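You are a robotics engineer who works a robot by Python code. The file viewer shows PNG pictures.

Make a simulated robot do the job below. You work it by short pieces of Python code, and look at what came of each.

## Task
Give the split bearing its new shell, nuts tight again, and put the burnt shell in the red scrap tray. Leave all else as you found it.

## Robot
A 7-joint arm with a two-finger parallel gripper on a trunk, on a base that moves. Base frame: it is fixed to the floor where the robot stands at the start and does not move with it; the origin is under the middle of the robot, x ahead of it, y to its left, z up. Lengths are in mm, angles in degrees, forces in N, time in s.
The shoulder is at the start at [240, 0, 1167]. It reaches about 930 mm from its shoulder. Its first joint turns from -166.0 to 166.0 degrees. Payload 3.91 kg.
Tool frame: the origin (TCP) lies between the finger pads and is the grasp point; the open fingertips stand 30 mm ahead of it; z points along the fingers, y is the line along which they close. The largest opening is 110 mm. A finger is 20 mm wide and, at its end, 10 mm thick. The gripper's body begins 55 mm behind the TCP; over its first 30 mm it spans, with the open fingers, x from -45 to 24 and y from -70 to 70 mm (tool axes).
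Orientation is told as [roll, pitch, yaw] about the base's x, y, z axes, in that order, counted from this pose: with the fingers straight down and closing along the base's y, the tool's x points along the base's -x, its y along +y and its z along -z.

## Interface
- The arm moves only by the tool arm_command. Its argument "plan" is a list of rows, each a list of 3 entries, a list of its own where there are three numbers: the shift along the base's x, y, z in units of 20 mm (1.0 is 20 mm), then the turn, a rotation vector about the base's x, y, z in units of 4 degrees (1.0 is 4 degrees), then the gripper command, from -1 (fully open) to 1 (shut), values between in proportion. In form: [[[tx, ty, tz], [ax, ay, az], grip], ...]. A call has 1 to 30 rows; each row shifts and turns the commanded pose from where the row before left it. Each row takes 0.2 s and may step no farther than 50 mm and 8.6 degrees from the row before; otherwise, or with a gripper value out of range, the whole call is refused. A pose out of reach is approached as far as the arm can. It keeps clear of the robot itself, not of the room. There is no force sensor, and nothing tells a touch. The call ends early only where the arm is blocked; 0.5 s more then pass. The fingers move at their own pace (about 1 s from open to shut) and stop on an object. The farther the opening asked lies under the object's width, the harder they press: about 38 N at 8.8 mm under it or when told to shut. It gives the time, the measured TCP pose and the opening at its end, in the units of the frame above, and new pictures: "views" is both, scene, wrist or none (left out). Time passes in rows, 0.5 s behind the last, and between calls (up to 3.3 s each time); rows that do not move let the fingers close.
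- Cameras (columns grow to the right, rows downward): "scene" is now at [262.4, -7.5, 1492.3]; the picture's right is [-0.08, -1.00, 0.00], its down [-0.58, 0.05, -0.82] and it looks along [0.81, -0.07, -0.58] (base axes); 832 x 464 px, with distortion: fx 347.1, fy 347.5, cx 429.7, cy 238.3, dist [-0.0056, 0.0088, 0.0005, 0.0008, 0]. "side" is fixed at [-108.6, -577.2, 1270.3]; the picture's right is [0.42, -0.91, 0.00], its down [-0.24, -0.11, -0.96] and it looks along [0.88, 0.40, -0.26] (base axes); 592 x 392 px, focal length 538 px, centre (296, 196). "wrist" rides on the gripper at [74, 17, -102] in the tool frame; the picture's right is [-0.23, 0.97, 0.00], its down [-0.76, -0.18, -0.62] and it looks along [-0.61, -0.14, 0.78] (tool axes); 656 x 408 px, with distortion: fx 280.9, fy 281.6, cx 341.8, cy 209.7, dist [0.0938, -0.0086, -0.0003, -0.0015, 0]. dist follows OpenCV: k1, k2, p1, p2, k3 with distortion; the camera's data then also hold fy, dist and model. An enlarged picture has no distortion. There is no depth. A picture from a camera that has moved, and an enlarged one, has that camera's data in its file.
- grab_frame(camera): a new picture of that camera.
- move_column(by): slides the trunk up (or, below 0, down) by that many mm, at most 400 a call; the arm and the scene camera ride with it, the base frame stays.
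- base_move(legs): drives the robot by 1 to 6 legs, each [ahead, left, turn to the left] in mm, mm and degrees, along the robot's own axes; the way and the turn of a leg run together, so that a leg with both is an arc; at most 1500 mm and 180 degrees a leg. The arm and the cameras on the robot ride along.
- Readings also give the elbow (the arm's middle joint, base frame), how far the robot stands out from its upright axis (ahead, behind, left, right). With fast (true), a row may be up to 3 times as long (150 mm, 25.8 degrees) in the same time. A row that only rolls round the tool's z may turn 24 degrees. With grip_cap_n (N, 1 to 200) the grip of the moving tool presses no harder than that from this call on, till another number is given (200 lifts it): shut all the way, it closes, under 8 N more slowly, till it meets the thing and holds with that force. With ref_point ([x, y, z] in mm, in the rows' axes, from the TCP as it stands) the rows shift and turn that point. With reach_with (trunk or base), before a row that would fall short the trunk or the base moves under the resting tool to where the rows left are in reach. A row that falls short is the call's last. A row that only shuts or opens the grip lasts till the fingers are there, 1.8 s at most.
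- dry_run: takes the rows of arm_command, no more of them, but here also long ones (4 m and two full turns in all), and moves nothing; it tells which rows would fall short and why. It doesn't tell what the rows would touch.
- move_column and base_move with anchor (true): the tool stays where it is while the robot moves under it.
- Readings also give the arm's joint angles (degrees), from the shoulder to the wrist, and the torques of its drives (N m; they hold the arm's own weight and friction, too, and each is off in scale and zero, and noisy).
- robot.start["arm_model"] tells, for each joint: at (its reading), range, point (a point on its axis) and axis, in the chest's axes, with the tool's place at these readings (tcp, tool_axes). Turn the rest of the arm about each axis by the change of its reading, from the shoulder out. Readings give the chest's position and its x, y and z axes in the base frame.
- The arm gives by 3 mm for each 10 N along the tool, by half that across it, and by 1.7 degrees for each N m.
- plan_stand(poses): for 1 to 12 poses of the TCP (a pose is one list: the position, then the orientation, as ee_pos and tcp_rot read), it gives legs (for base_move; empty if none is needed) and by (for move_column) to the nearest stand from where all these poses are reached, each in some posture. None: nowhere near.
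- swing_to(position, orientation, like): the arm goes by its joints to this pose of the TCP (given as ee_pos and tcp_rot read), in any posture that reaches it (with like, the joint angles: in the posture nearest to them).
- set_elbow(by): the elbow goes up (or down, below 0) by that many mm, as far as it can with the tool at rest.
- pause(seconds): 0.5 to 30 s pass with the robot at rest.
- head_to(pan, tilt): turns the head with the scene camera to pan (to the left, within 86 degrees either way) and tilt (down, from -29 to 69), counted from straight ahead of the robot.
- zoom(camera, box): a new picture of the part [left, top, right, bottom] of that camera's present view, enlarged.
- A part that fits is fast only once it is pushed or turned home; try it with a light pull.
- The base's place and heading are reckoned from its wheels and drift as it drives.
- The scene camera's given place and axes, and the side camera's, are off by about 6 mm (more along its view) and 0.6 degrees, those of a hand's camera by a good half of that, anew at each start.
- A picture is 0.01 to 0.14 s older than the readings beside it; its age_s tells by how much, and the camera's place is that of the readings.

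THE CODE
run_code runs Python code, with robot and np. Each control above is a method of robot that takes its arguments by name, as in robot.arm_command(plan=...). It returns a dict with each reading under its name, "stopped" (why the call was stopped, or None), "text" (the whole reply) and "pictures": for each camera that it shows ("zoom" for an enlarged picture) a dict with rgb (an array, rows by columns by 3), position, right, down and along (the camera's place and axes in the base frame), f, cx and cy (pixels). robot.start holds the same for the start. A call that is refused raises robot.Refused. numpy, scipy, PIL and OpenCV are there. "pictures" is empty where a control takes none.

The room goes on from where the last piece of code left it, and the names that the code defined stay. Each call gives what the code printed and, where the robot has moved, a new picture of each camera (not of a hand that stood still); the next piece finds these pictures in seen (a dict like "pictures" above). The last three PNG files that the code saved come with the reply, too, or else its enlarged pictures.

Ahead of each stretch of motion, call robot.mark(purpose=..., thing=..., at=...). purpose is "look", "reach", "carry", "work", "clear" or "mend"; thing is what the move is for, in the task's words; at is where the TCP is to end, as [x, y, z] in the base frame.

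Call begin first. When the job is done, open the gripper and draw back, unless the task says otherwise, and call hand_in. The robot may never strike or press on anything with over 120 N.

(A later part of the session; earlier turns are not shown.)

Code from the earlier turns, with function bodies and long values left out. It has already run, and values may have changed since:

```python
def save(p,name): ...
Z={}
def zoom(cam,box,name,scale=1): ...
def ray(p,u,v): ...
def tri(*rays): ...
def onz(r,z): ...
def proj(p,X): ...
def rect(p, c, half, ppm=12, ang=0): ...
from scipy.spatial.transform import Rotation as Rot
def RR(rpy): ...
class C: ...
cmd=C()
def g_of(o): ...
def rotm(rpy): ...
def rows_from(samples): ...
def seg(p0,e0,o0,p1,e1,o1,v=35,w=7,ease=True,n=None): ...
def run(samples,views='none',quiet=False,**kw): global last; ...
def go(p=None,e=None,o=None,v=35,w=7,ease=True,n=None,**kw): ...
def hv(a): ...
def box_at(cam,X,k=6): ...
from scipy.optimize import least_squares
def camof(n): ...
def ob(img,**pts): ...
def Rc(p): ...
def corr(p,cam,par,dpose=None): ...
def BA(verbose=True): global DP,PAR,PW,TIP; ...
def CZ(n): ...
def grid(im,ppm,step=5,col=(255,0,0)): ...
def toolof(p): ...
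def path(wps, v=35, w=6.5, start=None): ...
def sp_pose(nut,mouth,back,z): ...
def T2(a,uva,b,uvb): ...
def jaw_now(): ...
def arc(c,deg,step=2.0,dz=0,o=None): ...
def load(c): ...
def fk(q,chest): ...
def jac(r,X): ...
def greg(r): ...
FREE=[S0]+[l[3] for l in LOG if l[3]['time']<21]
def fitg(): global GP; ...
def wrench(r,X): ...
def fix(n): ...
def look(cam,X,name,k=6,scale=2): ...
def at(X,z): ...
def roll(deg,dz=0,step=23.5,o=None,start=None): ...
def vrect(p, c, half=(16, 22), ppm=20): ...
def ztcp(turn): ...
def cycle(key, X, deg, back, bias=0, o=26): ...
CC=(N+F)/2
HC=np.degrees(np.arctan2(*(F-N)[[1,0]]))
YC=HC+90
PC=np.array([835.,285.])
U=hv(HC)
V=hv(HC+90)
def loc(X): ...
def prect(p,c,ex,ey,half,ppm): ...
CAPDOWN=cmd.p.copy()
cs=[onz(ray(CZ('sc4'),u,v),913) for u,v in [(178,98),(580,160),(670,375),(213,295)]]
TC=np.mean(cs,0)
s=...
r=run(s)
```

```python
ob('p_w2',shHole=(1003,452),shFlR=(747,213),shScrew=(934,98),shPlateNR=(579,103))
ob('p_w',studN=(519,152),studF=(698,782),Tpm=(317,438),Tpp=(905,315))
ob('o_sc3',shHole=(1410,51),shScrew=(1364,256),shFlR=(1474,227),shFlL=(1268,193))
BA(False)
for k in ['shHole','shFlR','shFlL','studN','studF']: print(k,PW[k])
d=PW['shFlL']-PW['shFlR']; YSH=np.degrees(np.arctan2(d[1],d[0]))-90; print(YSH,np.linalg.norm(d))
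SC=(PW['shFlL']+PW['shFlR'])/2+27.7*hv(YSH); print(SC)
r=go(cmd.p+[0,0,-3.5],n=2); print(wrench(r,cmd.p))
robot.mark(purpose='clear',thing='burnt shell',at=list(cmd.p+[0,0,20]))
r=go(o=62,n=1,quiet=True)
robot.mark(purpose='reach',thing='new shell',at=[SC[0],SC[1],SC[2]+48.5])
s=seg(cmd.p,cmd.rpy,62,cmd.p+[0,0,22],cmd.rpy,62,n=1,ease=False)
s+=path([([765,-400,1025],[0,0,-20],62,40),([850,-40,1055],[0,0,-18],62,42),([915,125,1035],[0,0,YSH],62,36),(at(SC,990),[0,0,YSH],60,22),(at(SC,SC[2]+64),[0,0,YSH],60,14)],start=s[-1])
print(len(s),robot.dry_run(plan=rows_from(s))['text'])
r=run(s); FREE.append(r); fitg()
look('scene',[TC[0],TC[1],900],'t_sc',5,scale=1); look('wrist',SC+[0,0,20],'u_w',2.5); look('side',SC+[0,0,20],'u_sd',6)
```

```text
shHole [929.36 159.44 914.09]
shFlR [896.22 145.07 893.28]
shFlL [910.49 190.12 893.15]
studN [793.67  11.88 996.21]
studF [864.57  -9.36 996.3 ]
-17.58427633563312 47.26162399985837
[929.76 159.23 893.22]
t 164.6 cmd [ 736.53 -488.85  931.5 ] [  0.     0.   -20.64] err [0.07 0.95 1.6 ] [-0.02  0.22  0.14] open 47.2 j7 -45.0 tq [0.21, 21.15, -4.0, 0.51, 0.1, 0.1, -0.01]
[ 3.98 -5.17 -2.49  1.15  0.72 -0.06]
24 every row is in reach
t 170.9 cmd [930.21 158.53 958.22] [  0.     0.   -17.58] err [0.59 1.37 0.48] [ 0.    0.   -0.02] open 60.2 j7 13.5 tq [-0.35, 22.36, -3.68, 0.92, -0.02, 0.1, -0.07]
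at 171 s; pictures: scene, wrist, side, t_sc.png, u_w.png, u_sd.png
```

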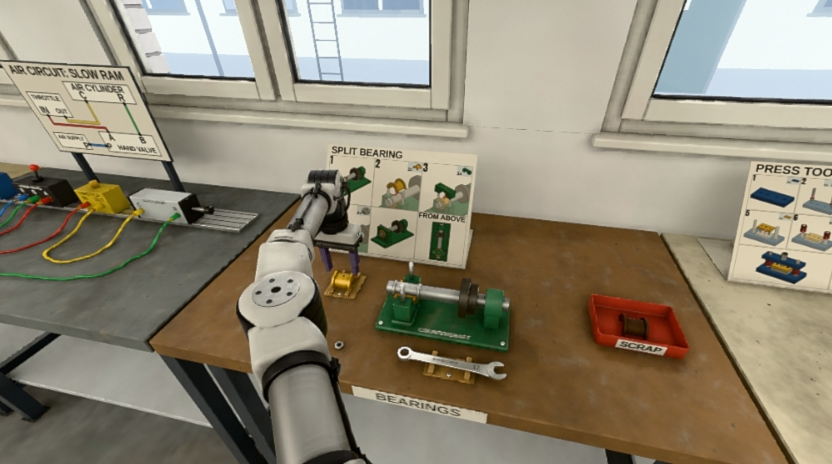

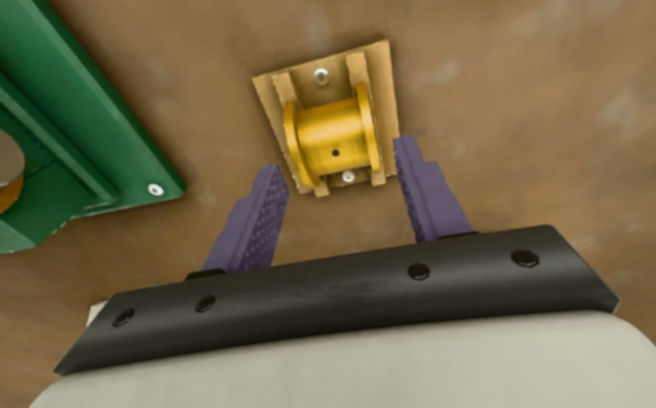

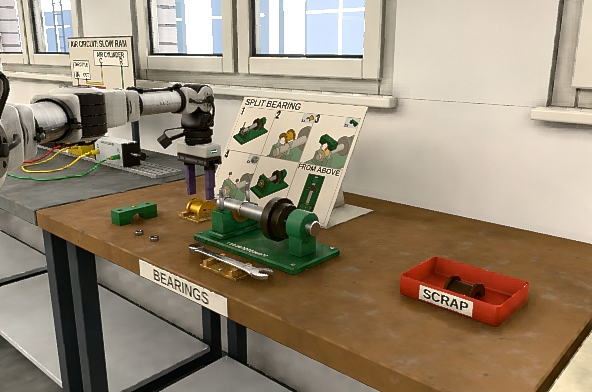

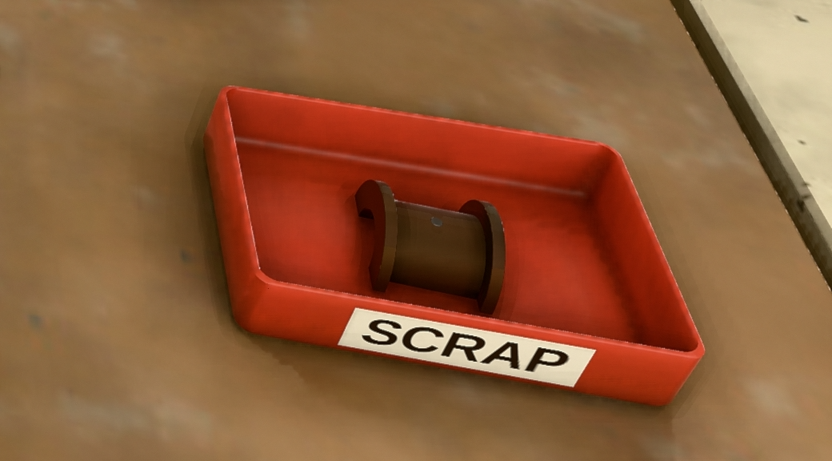

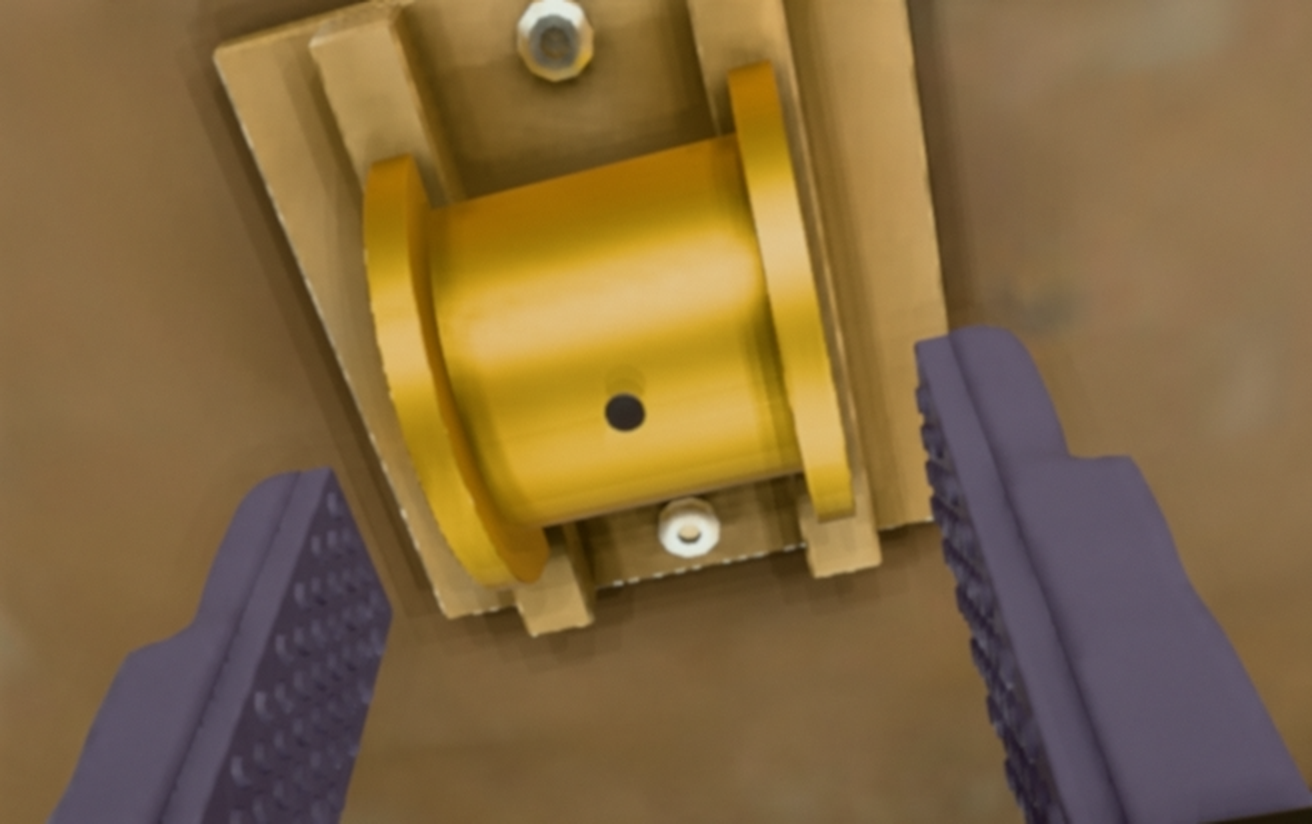

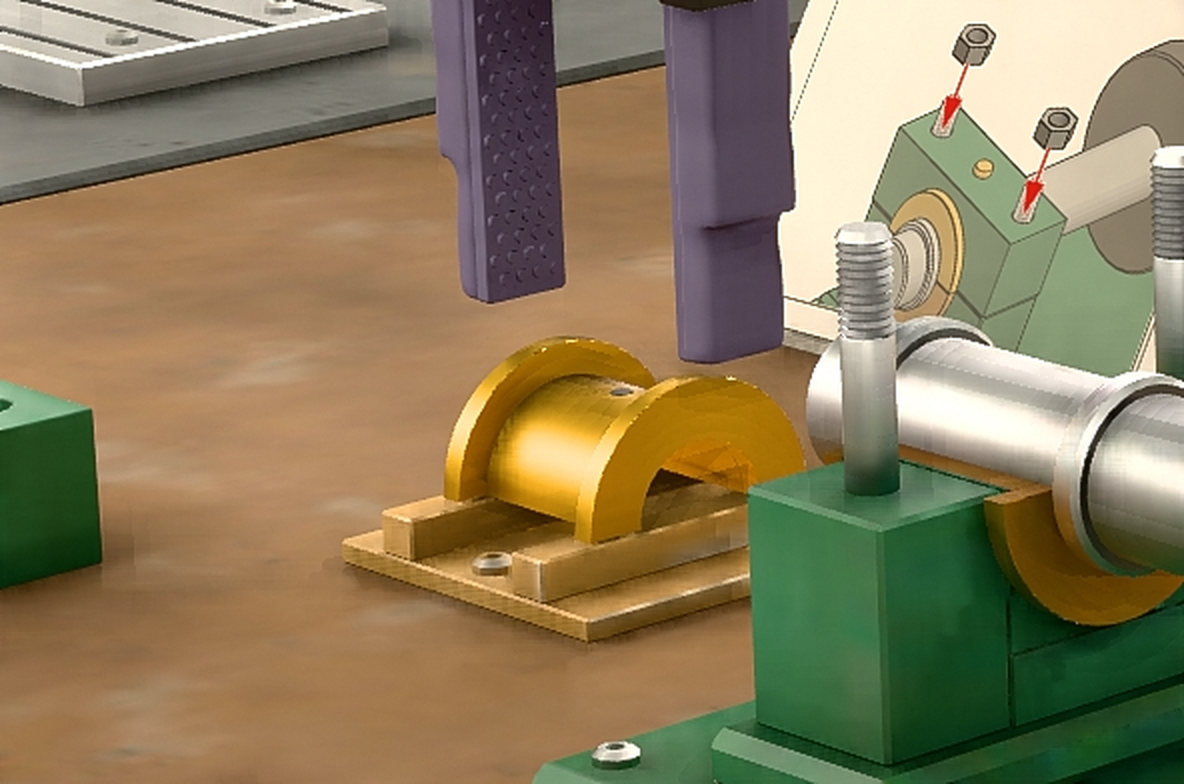

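```python
def intool(n,uv,zt):
    # point seen at uv in hand picture n, at tool height zt -> tool frame
    p=Z[n]; q=corr(p,'wrist',PAR); o,d=ray(q,uv[0]/2,uv[1]/2); Rt=RR(p['rot']); o=Rt.T@(o-p['ee']); d=Rt.T@d
    return o+d*(zt-o[2])/d[2]
def fitbody(n,obs,x0):
    # obs: [(body xyz with tool-like axes, uv)] ; fits x,y,z,yaw of the body in the tool frame
    p=Z[n]; q=corr(p,'wrist',PAR); Rt=RR(p['rot'])
    def f(x):
        Rz=Rot.from_euler('z',x[3],degrees=True).as_matrix()
        return np.concatenate([proj(q,p['ee']+Rt@(x[:3]+Rz@np.array(b,float)))*2-np.array(uv) for b,uv in obs])
    s=least_squares(f,np.array(x0,float)); return s.x,np.abs(s.fun).max()
print('old, hover',fitbody('p_w',[((27.7,-23.6,0),(377,139)),((27.7,23.6,0),(778,41)),((0,0,-21),(629,394))],[0,0,64,0]))
print('old, held ',fitbody('refS',[((27.7,-23.6,0),(357,121)),((27.7,23.6,0),(789,18)),((0,0,-21),(627,397))],[0,0,48,0]))
print('new, hover',fitbody('u_w',[((27.7,-23.6,0),(372,164)),((27.7,23.6,0),(772,61)),((0,0,-21),(625,412))],[0,0,64,0]))
ob('u_w',shHole=(625,412),shFlR=(372,164),shFlL=(772,61),Tpm=(331,469),Tpp=(916,343))
ob('u_sd',shHole=(621,391),shFlR=(591,544),shFlL=(445,497),Tpp=(489,303),Tmp=(565,287),studN=(863,228))
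BA(False)
for k in ['shHole','shFlR','shFlL','studN','studF']: print(k,PW[k])
print(DP[tuple(Z['u_w']['ee'])],Z['u_w']['ee'],DP[tuple(Z['p_w']['ee'])],Z['p_w']['ee'])
```

```text
old, hover (array([ 0.18,  0.37, 65.  , -0.13]), np.float64(0.6381988320527512))
old, held  (array([ 0.64, -0.  , 50.42,  0.02]), np.float64(0.6486450732309095))
new, hover (array([ 1.43, -1.18, 65.73, -0.72]), np.float64(1.199948803489292))
shHole [928.61 159.17 913.99]
shFlR [895.52 144.7  893.22]
shFlL [909.26 189.67 893.23]
studN [793.53  11.86 996.05]
studF [864.38  -9.35 996.08]
[ 0.57  0.25  0.41  0.01 -0.02 -0.01] [930.07 159.43 957.66] [-0.01 -0.2  -0.09 -0.06  0.03  0.04] [ 829.12    1.26 1014.27]
at 171 s; pictures: none, as the robot has not moved
```

```python
pg=cmd.p+RR(cmd.rpy)@np.array([1.2,-1.2,16.4])
r=go(pg,cmd.rpy+[0,0,0.7],o=57,n=3)
r=go(o=0,n=1); print(wrench(r,cmd.p))
robot.mark(purpose='carry',thing='new shell to the shaft',at=[CC[0],CC[1],999])
r=go(cmd.p+[0,0,10],n=3); print(wrench(r,cmd.p))
look('wrist',SC+[0,0,25],'v_w',2.5); look('side',SC+[0,0,20],'v_sd',6);
```

```text
t 172.0 cmd [928.71 157.74 941.82] [  0.     0.   -16.88] err [-0.41 -0.24 -0.72] [ 0.    0.   -0.12] open 57.0 j7 12.0 tq [-0.24, 22.81, -4.03, 0.61, -0.01, 0.01, -0.02]
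t 173.1 cmd [928.71 157.74 941.82] [  0.     0.   -16.88] err [-0.41 -0.24 -0.42] [-0.12 -0.07 -0.12] open 47.3 j7 12.1 tq [-0.34, 22.31, -3.82, 0.74, 0.0, 0.05, -0.06]
[ 0.47 -0.11 -0.35  0.03  0.16 -0.01]
t 174.2 cmd [928.71 157.74 951.82] [  0.     0.   -16.88] err [ 0.09  0.46 -1.72] [-0.03 -0.1  -0.22] open 47.3 j7 12.3 tq [-1.05, 24.29, -4.15, 0.7, 0.09, 0.18, -0.09]
[-3.75 -0.12  2.27  0.12 -0.84  0.03]
at 174 s; pictures: scene, wrist, side, v_w.png, v_sd.png
```

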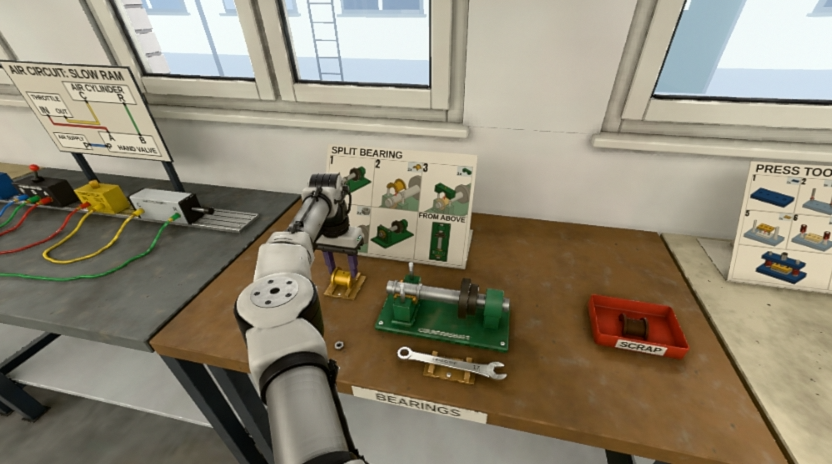

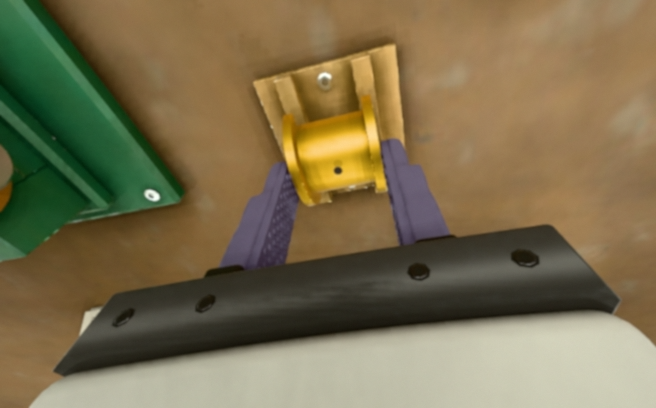

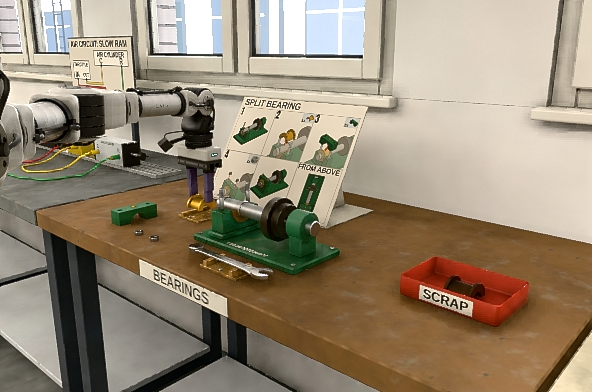

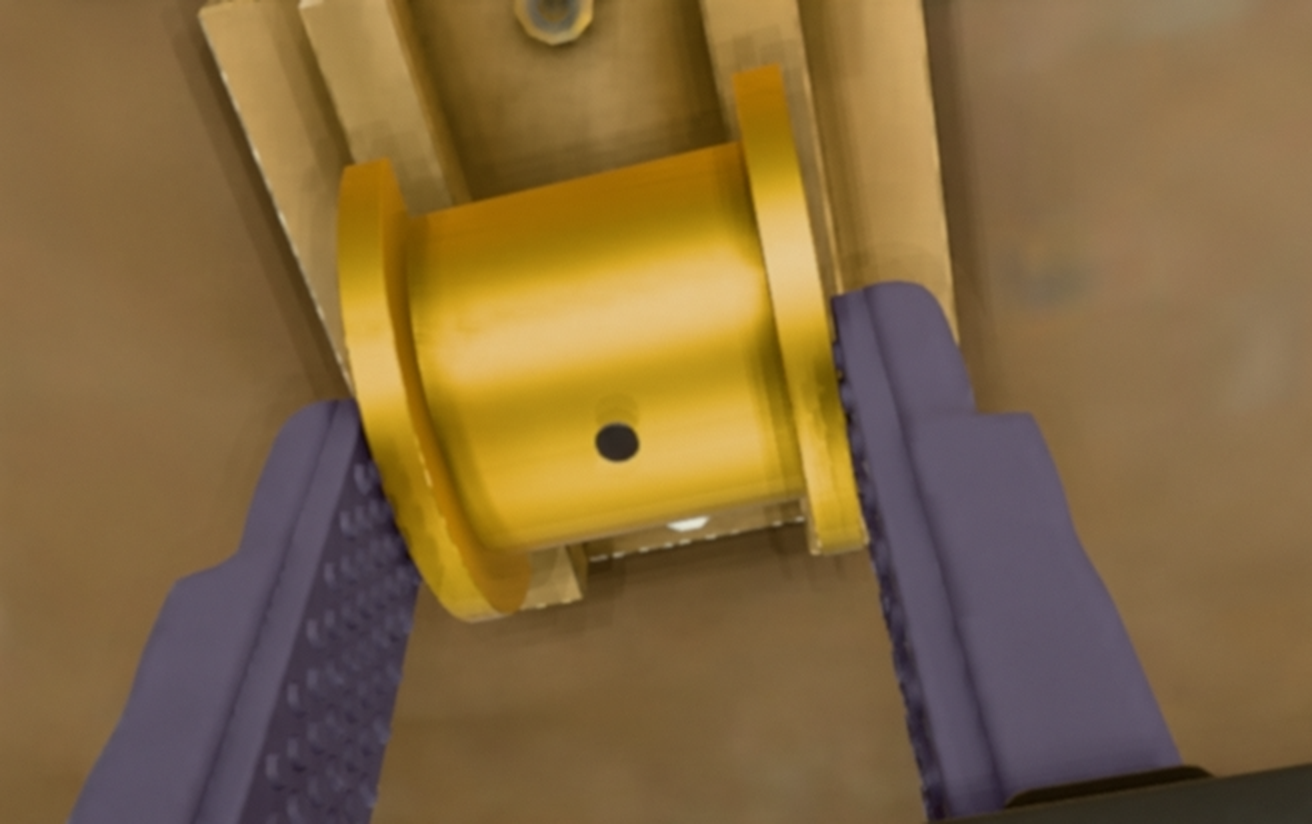

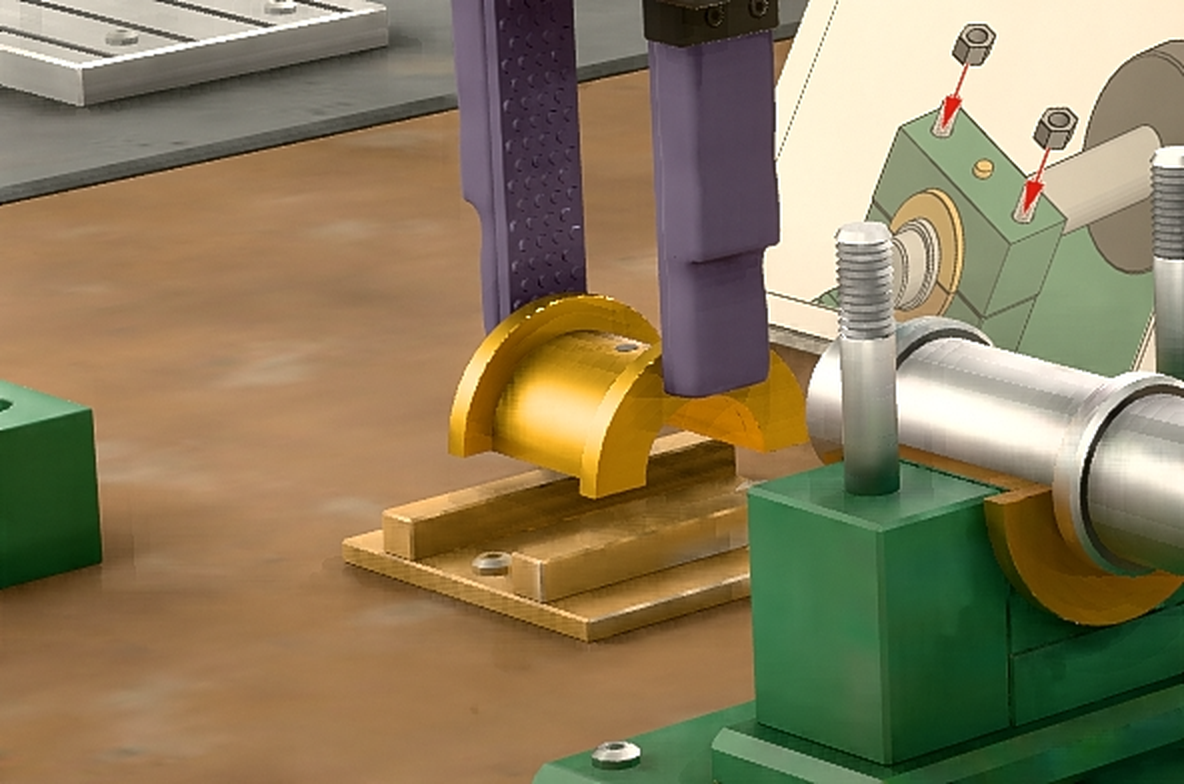

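```python
xs,e_=fitbody('v_w',[((27.7,-23.6,0),(345,168)),((27.7,23.6,0),(779,64)),((0,0,-21),(617,442))],[0,0,48,0]); print(xs,e_)
SHT=xs[:3].copy()
ph=at(CC,949.5+20)-RR([0,0,HC])@SHT
s=path([(cmd.p+[-8,-15,60],cmd.rpy,0,24),(at(CC+55*V+15*U,1050),[0,0,HC],0,26),(at(CC+4*V,1045),[0,0,HC],0,20),(ph,[0,0,HC],0,10)])
print(np.array([loc(x[0]) for x in s]))
r=run(s); print(wrench(r,cmd.p))
look('wrist',CC+[0,0,-15],'w_w',2.2); look('scene',CC+[0,0,-25],'w_sc',6); look('side',CC+[0,0,-25],'w_sd',6);
```

```text
[-0.4  -0.04 48.74 -0.18] 0.5394460165267674
[[  50.2   176.5   972.36]
 [  49.08  170.92  993.56]
 [  47.27  162.44 1010.94]
 [  43.33  147.35 1023.99]
 [  35.85  121.78 1036.23]
 [  26.61   91.08 1045.77]
 [  17.85   61.97 1050.69]
 [  10.34   36.71 1050.5 ]
 [   3.17   12.77 1048.42]
 [   0.58    3.   1045.36]
 [   0.37    0.94 1038.65]
 [   0.26   -0.18 1029.11]
 [   0.23   -0.51 1019.24]]
t 177.3 cmd [ 829.29    0.65 1019.24] [  0.     0.   -16.64] err [-0.09  0.95  0.26] [-0.03 -0.1  -0.26] open 47.3 j7 -23.5 tq [-0.77, 18.98, -8.21, 0.32, 0.01, 0.05, -0.1]
[-1.5   0.39  2.06 -0.02 -0.27  0.04]
at 177 s; pictures: scene, wrist, side, w_w.png, w_sc.png, w_sd.png
```

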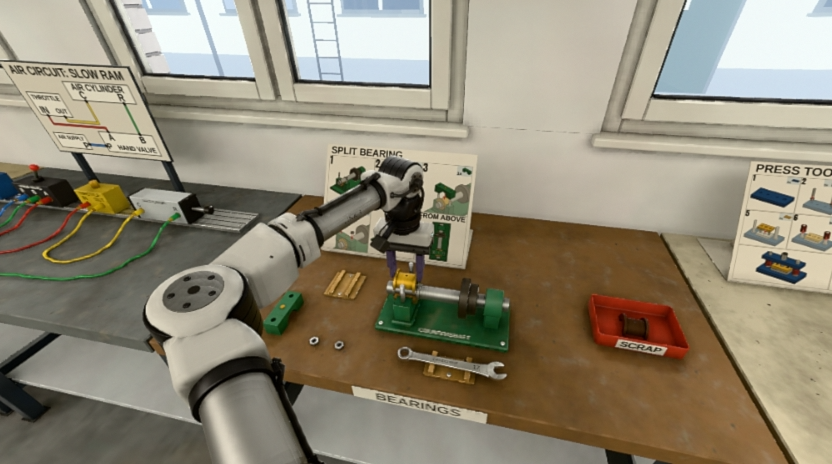

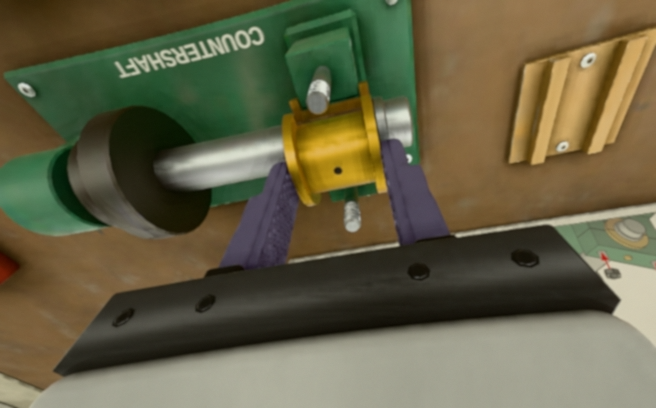

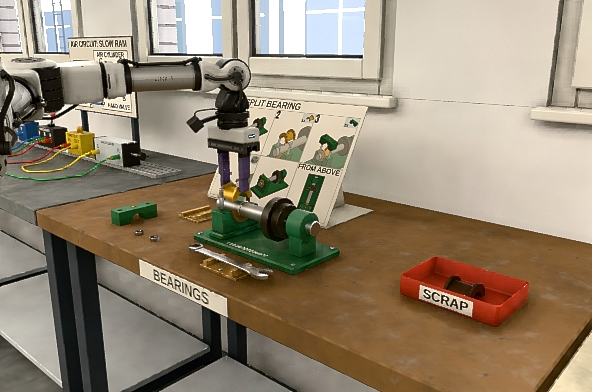

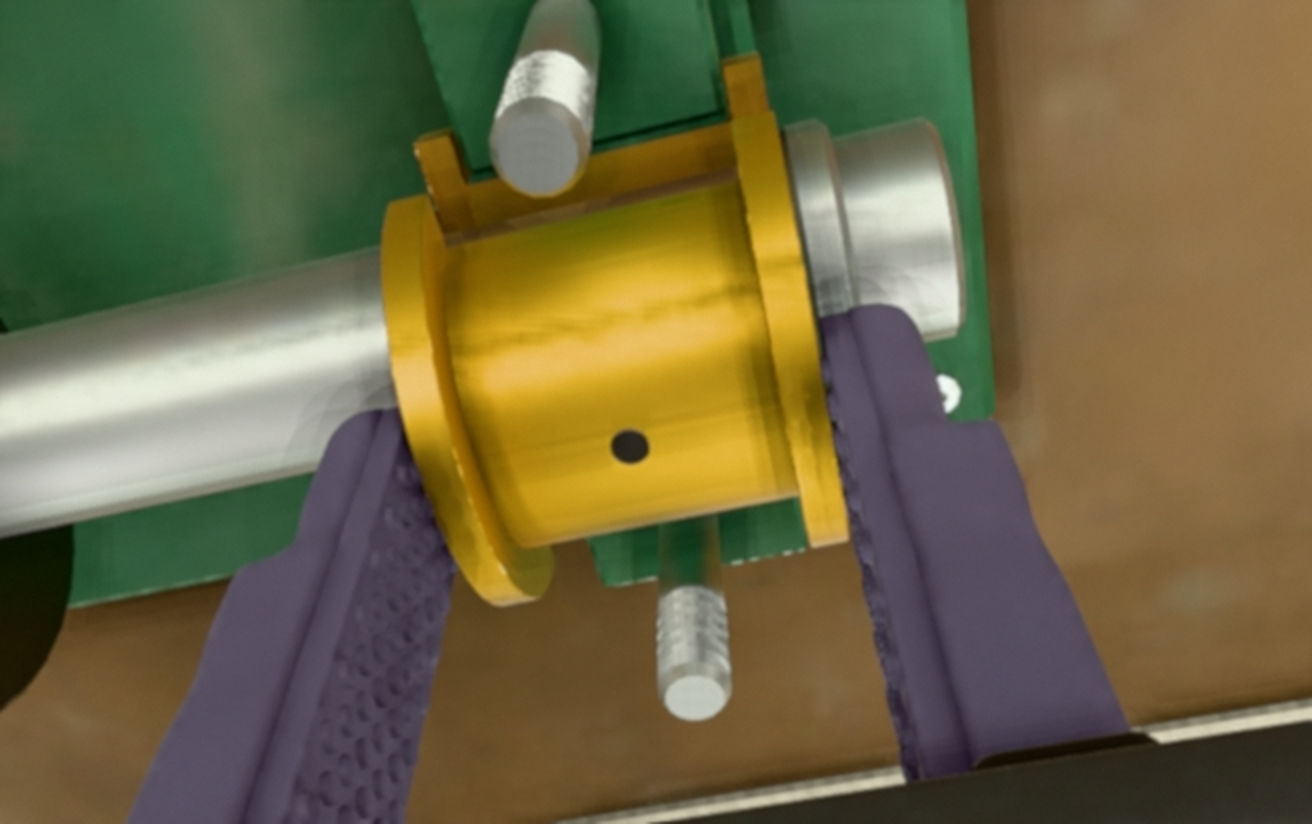

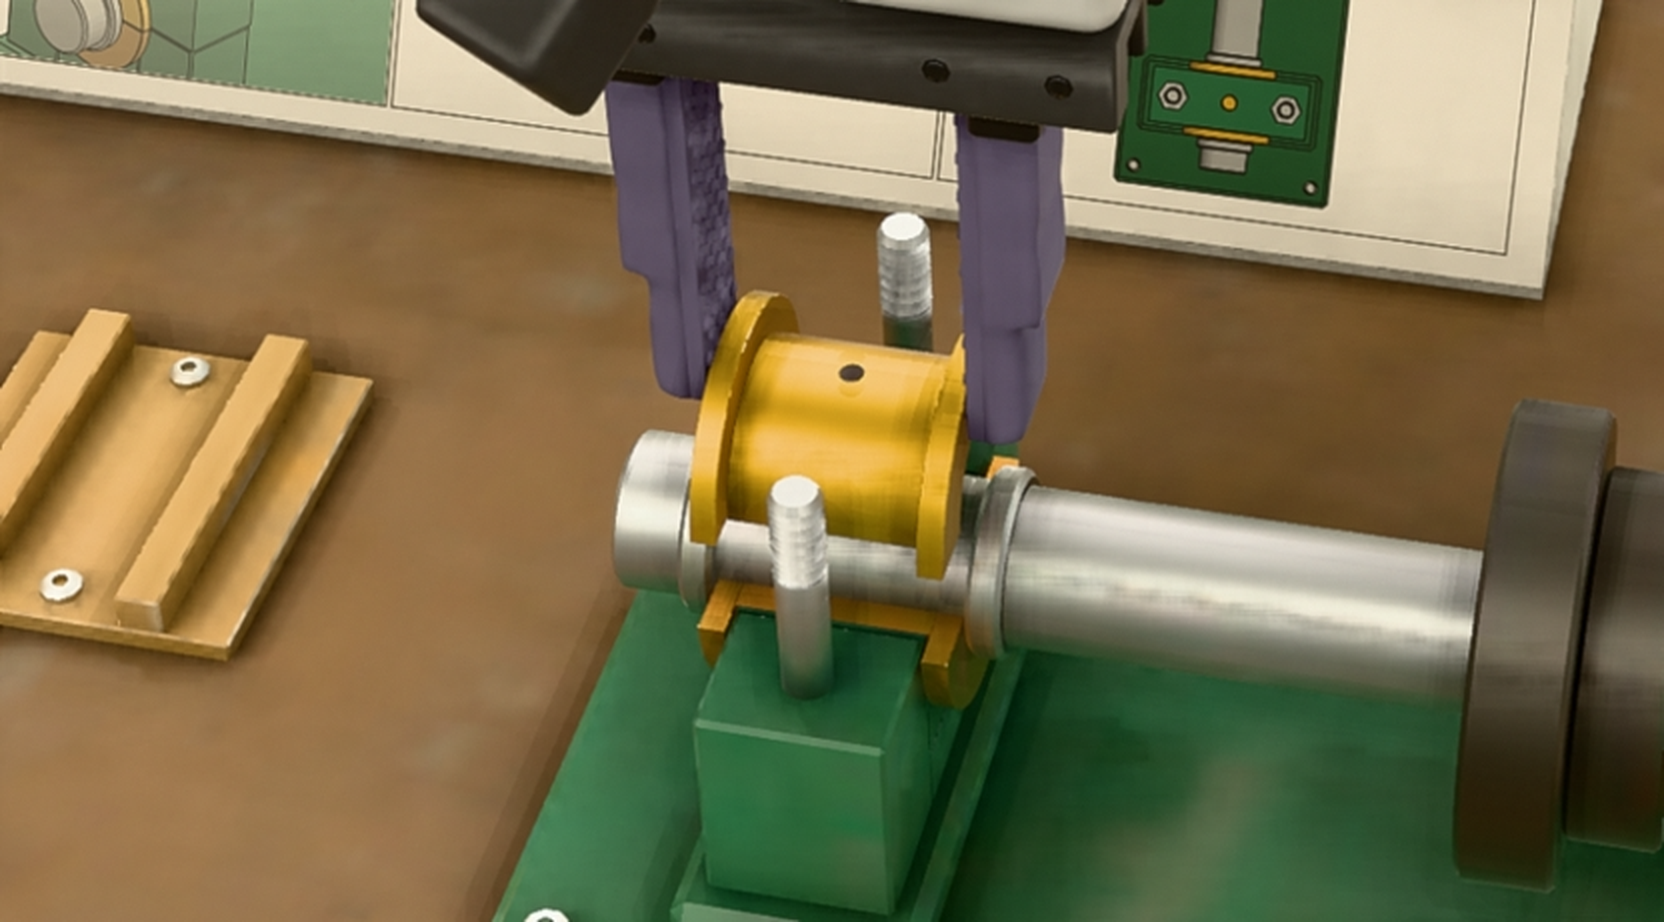

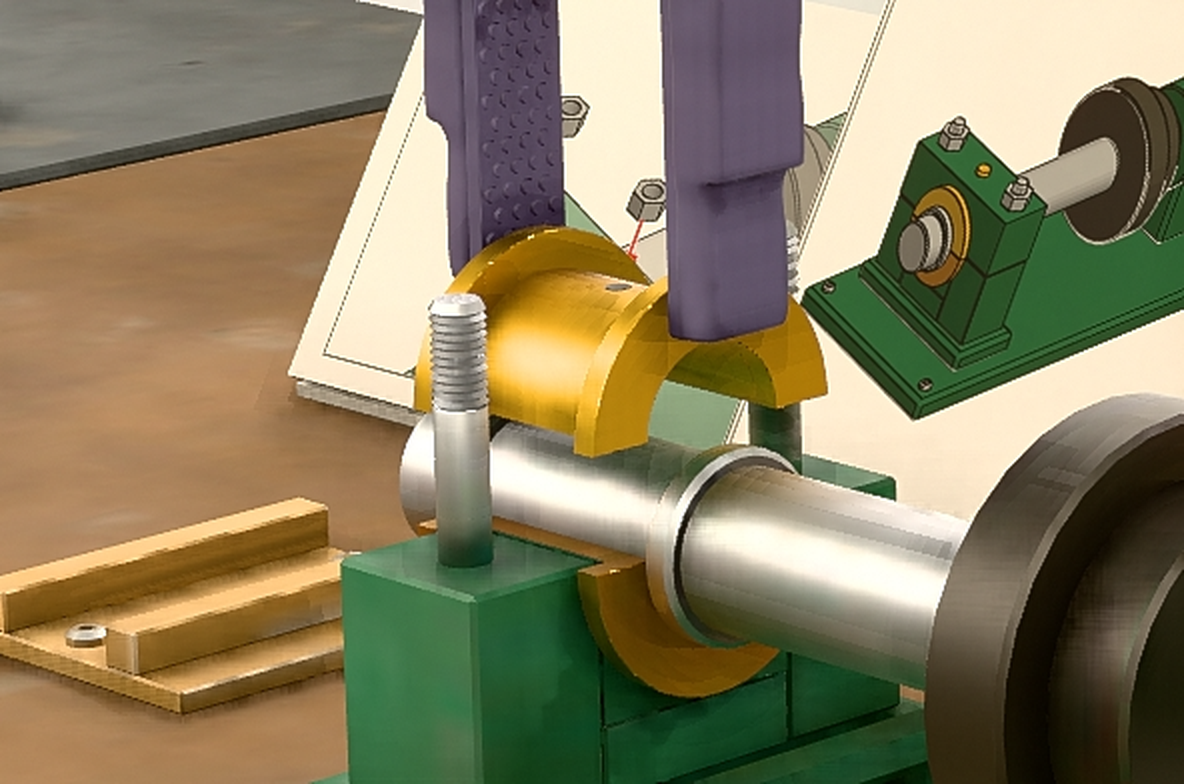

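```python
print('held',fitbody('w_w',[((27.7,-23.6,0),(388,205)),((27.7,23.6,0),(773,110)),((0,0,-21),(630,446))],[0,0,48,0]))
print('seat',fitbody('w_w',[((27.7,-23.6,0),(415,141)),((27.7,23.6,0),(759,55)),((37.05,0,-46.7),(535,152)),((-37.05,0,-46.7),(693,698))],[0,0,68,0]))
print('seat in p_w',fitbody('p_w',[((27.7,-23.6,0),(377,139)),((27.7,23.6,0),(778,41)),((37.05,0,-46.7),(519,152)),((-37.05,0,-46.7),(698,782))],[0,0,68,0]))
print('upper',loc(T2('w_sc',(943,578),'w_sd',(593,457))),'lower',loc(T2('w_sc',(947,668),'w_sd',(597,576))))
```

```text
held (array([-0.24,  0.07, 48.31, -0.51]), np.float64(0.8521042092578455))
seat (array([ 0.18, -0.15, 69.28, -0.17]), np.float64(2.855313822054484))
seat in p_w (array([ 0.12,  0.14, 65.07,  0.09]), np.float64(1.361765659614889))
upper [-27.54 -23.1  970.41] lower [-28.32 -23.6  949.08]
at 177 s; pictures: none, as the robot has not moved
```

```python
p1=cmd.p-0.6*U-0.35*V
robot.mark(purpose='carry',thing='new shell onto the shaft',at=list(p1+[0,0,-21]))
r=run(path([(p1+[0,0,-4],cmd.rpy+[0,0,0.1],0,4),(p1+[0,0,-21.3],cmd.rpy+[0,0,0.1],0,3.5)])); print(wrench(r,cmd.p))
look('wrist',CC+[0,0,-25],'w_w',2.5); look('scene',CC+[0,0,-25],'w_sc',6); look('side',CC+[0,0,-25],'w_sd',6);
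```

```text
t 178.8 cmd [828.62   0.48 997.94] [  0.     0.   -16.54] err [ 0.18 -0.18  1.26] [-0.06 -0.19 -0.06] open 47.3 j7 -24.2 tq [-0.5, 18.34, -7.43, 0.78, -0.08, -0.14, -0.11]
[-1.74 -0.08  0.58  0.14 -0.12  0.05]
at 179 s; pictures: scene, wrist, side, w_w.png, w_sc.png, w_sd.png
```

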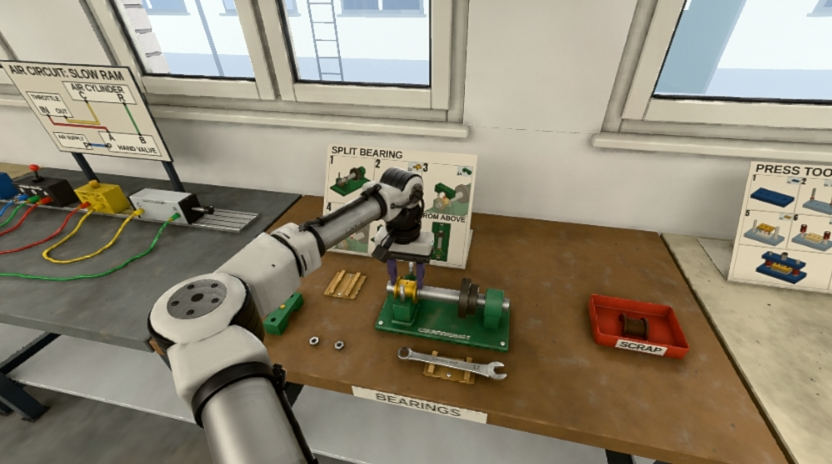

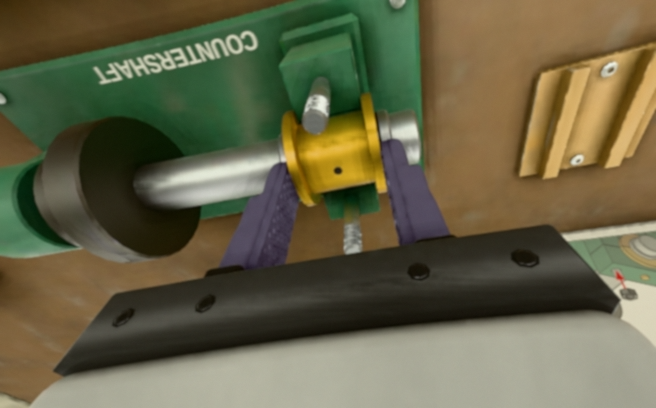

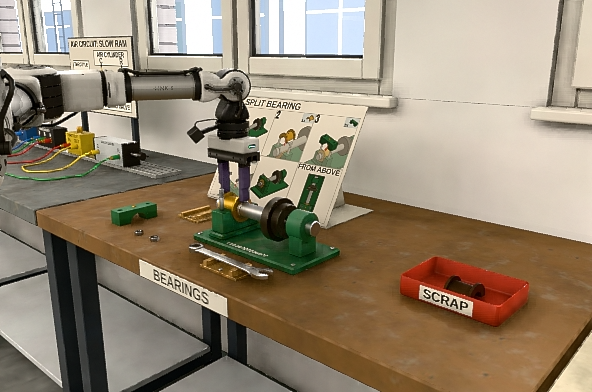

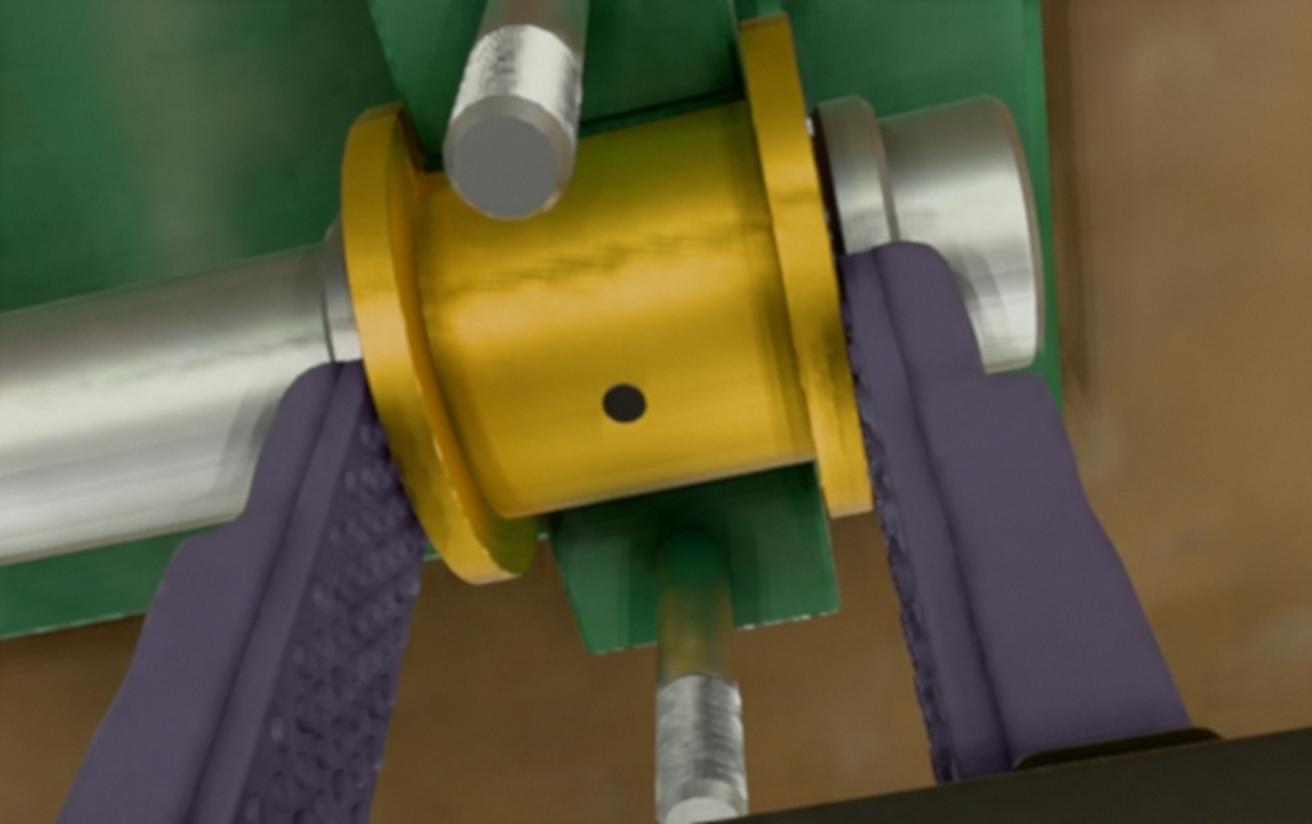

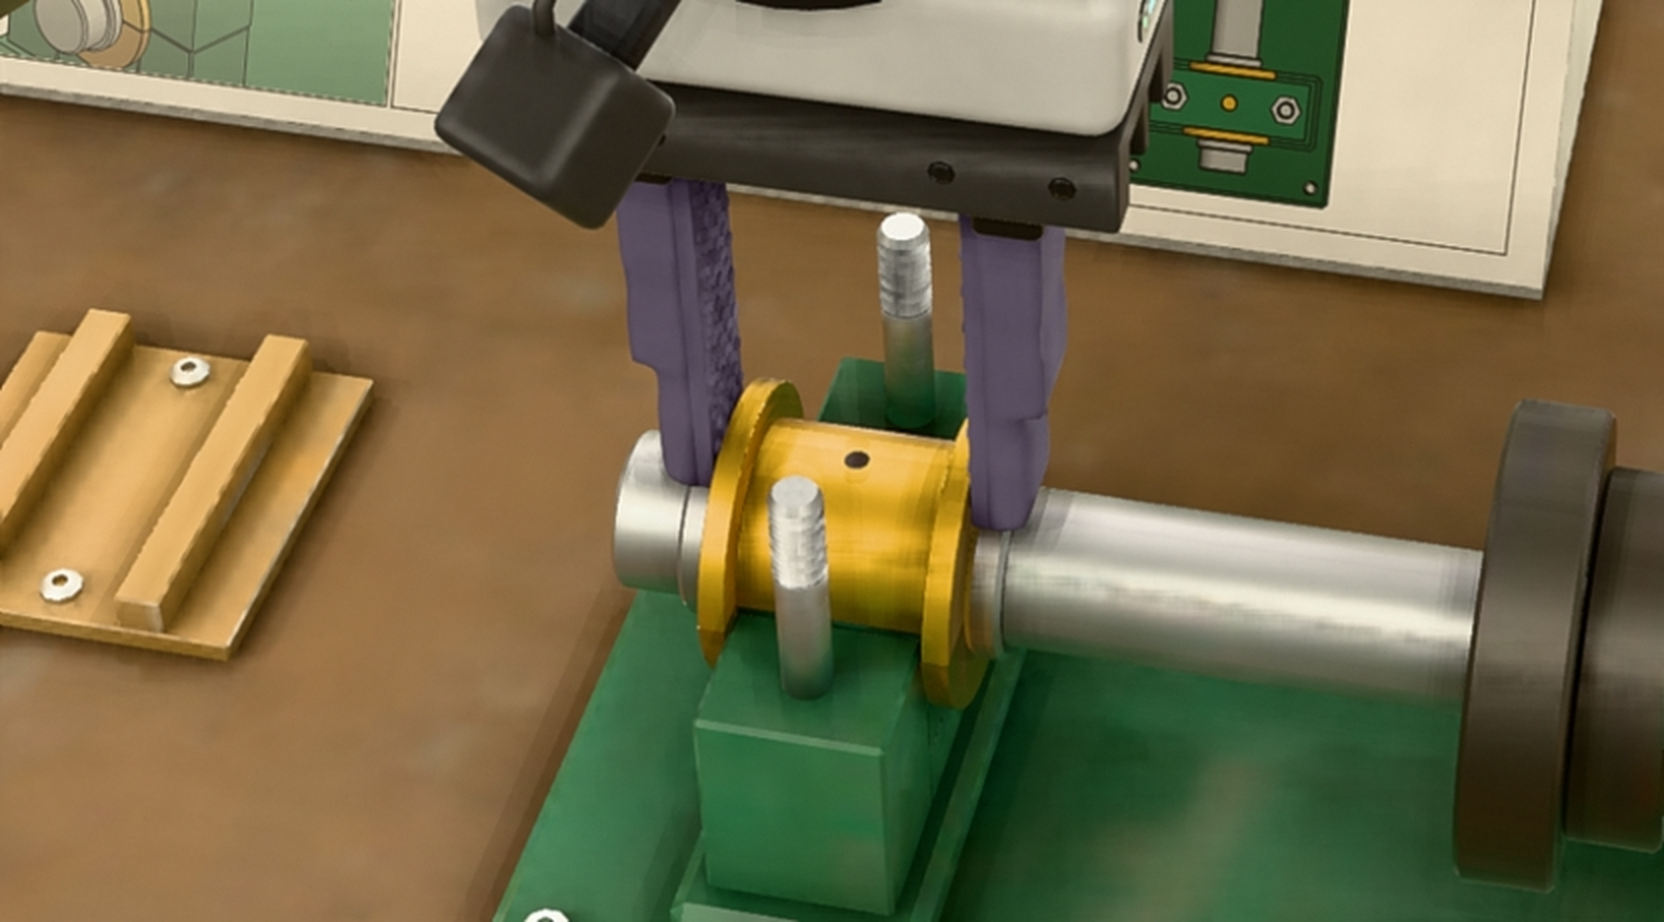

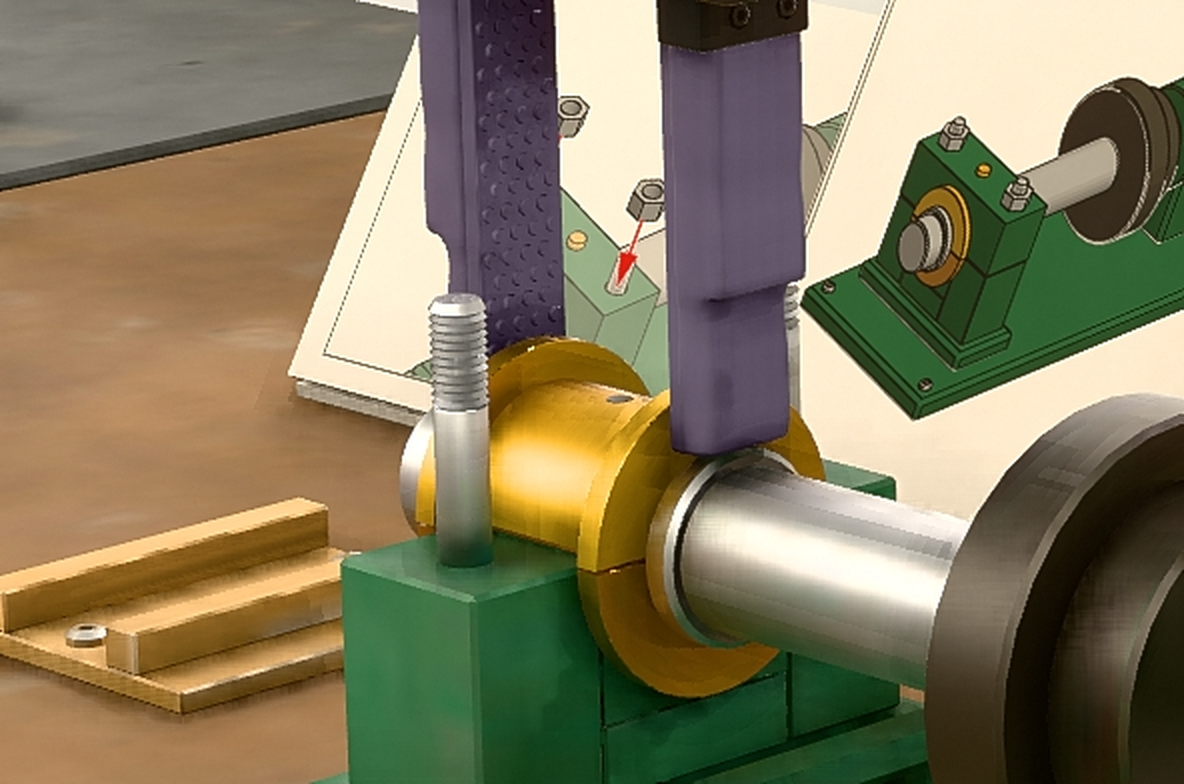

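```python
robot.mark(purpose='work',thing='new shell: press home',at=list(cmd.p+[0,0,-1]))
r=go(cmd.p+[0,0,-2.2],n=2); print(wrench(r,cmd.p))
look('side',CC+[0,0,-25],'w_sd',6,scale=1)
robot.mark(purpose='clear',thing='new shell',at=list(cmd.p+[0,0,30]))
r=go(o=58,n=1,quiet=True)
robot.mark(purpose='reach',thing='bearing cap',at=list(CAPDOWN))
s=seg(cmd.p,cmd.rpy,58,cmd.p+[0,0,38],cmd.rpy,58,n=3,ease=False)
s+=path([([830,45,1045],[0,0,HC+10],62),([834,230,1005],[0,0,58],100),(CAPDOWN+[0,0,60],[0,0,YC],110,25),(CAPDOWN+[0,0,38],[0,0,YC],110,14)],start=s[-1])
r=run(s); FREE.append(r); fitg()
look('scene',CC+[0,0,-25],'x_sc',6); look('side',CC+[0,0,-25],'x_sd',6); look('wrist',[PC[0],PC[1],905],'x_w',1.6);
```

```text
t 179.6 cmd [828.62   0.48 995.74] [  0.     0.   -16.54] err [0.18 0.02 3.46] [-0.15 -0.16 -0.06] open 47.3 j7 -24.2 tq [-0.54, 15.42, -5.16, 0.95, -0.51, -0.59, -0.06]
[-1.8   0.08 -4.57  0.07  0.48 -0.01]
t 184.6 cmd [835.45 284.3  954.  ] [ 0.    0.   73.36] err [ 0.35  1.   -1.7 ] [ 0.18  0.26 -0.26] open 110.0 j7 -77.3 tq [0.2, 20.26, -5.94, 0.32, 0.01, 0.15, -0.03]
at 185 s; pictures: scene, wrist, side, x_sc.png, x_sd.png, x_w.png
```

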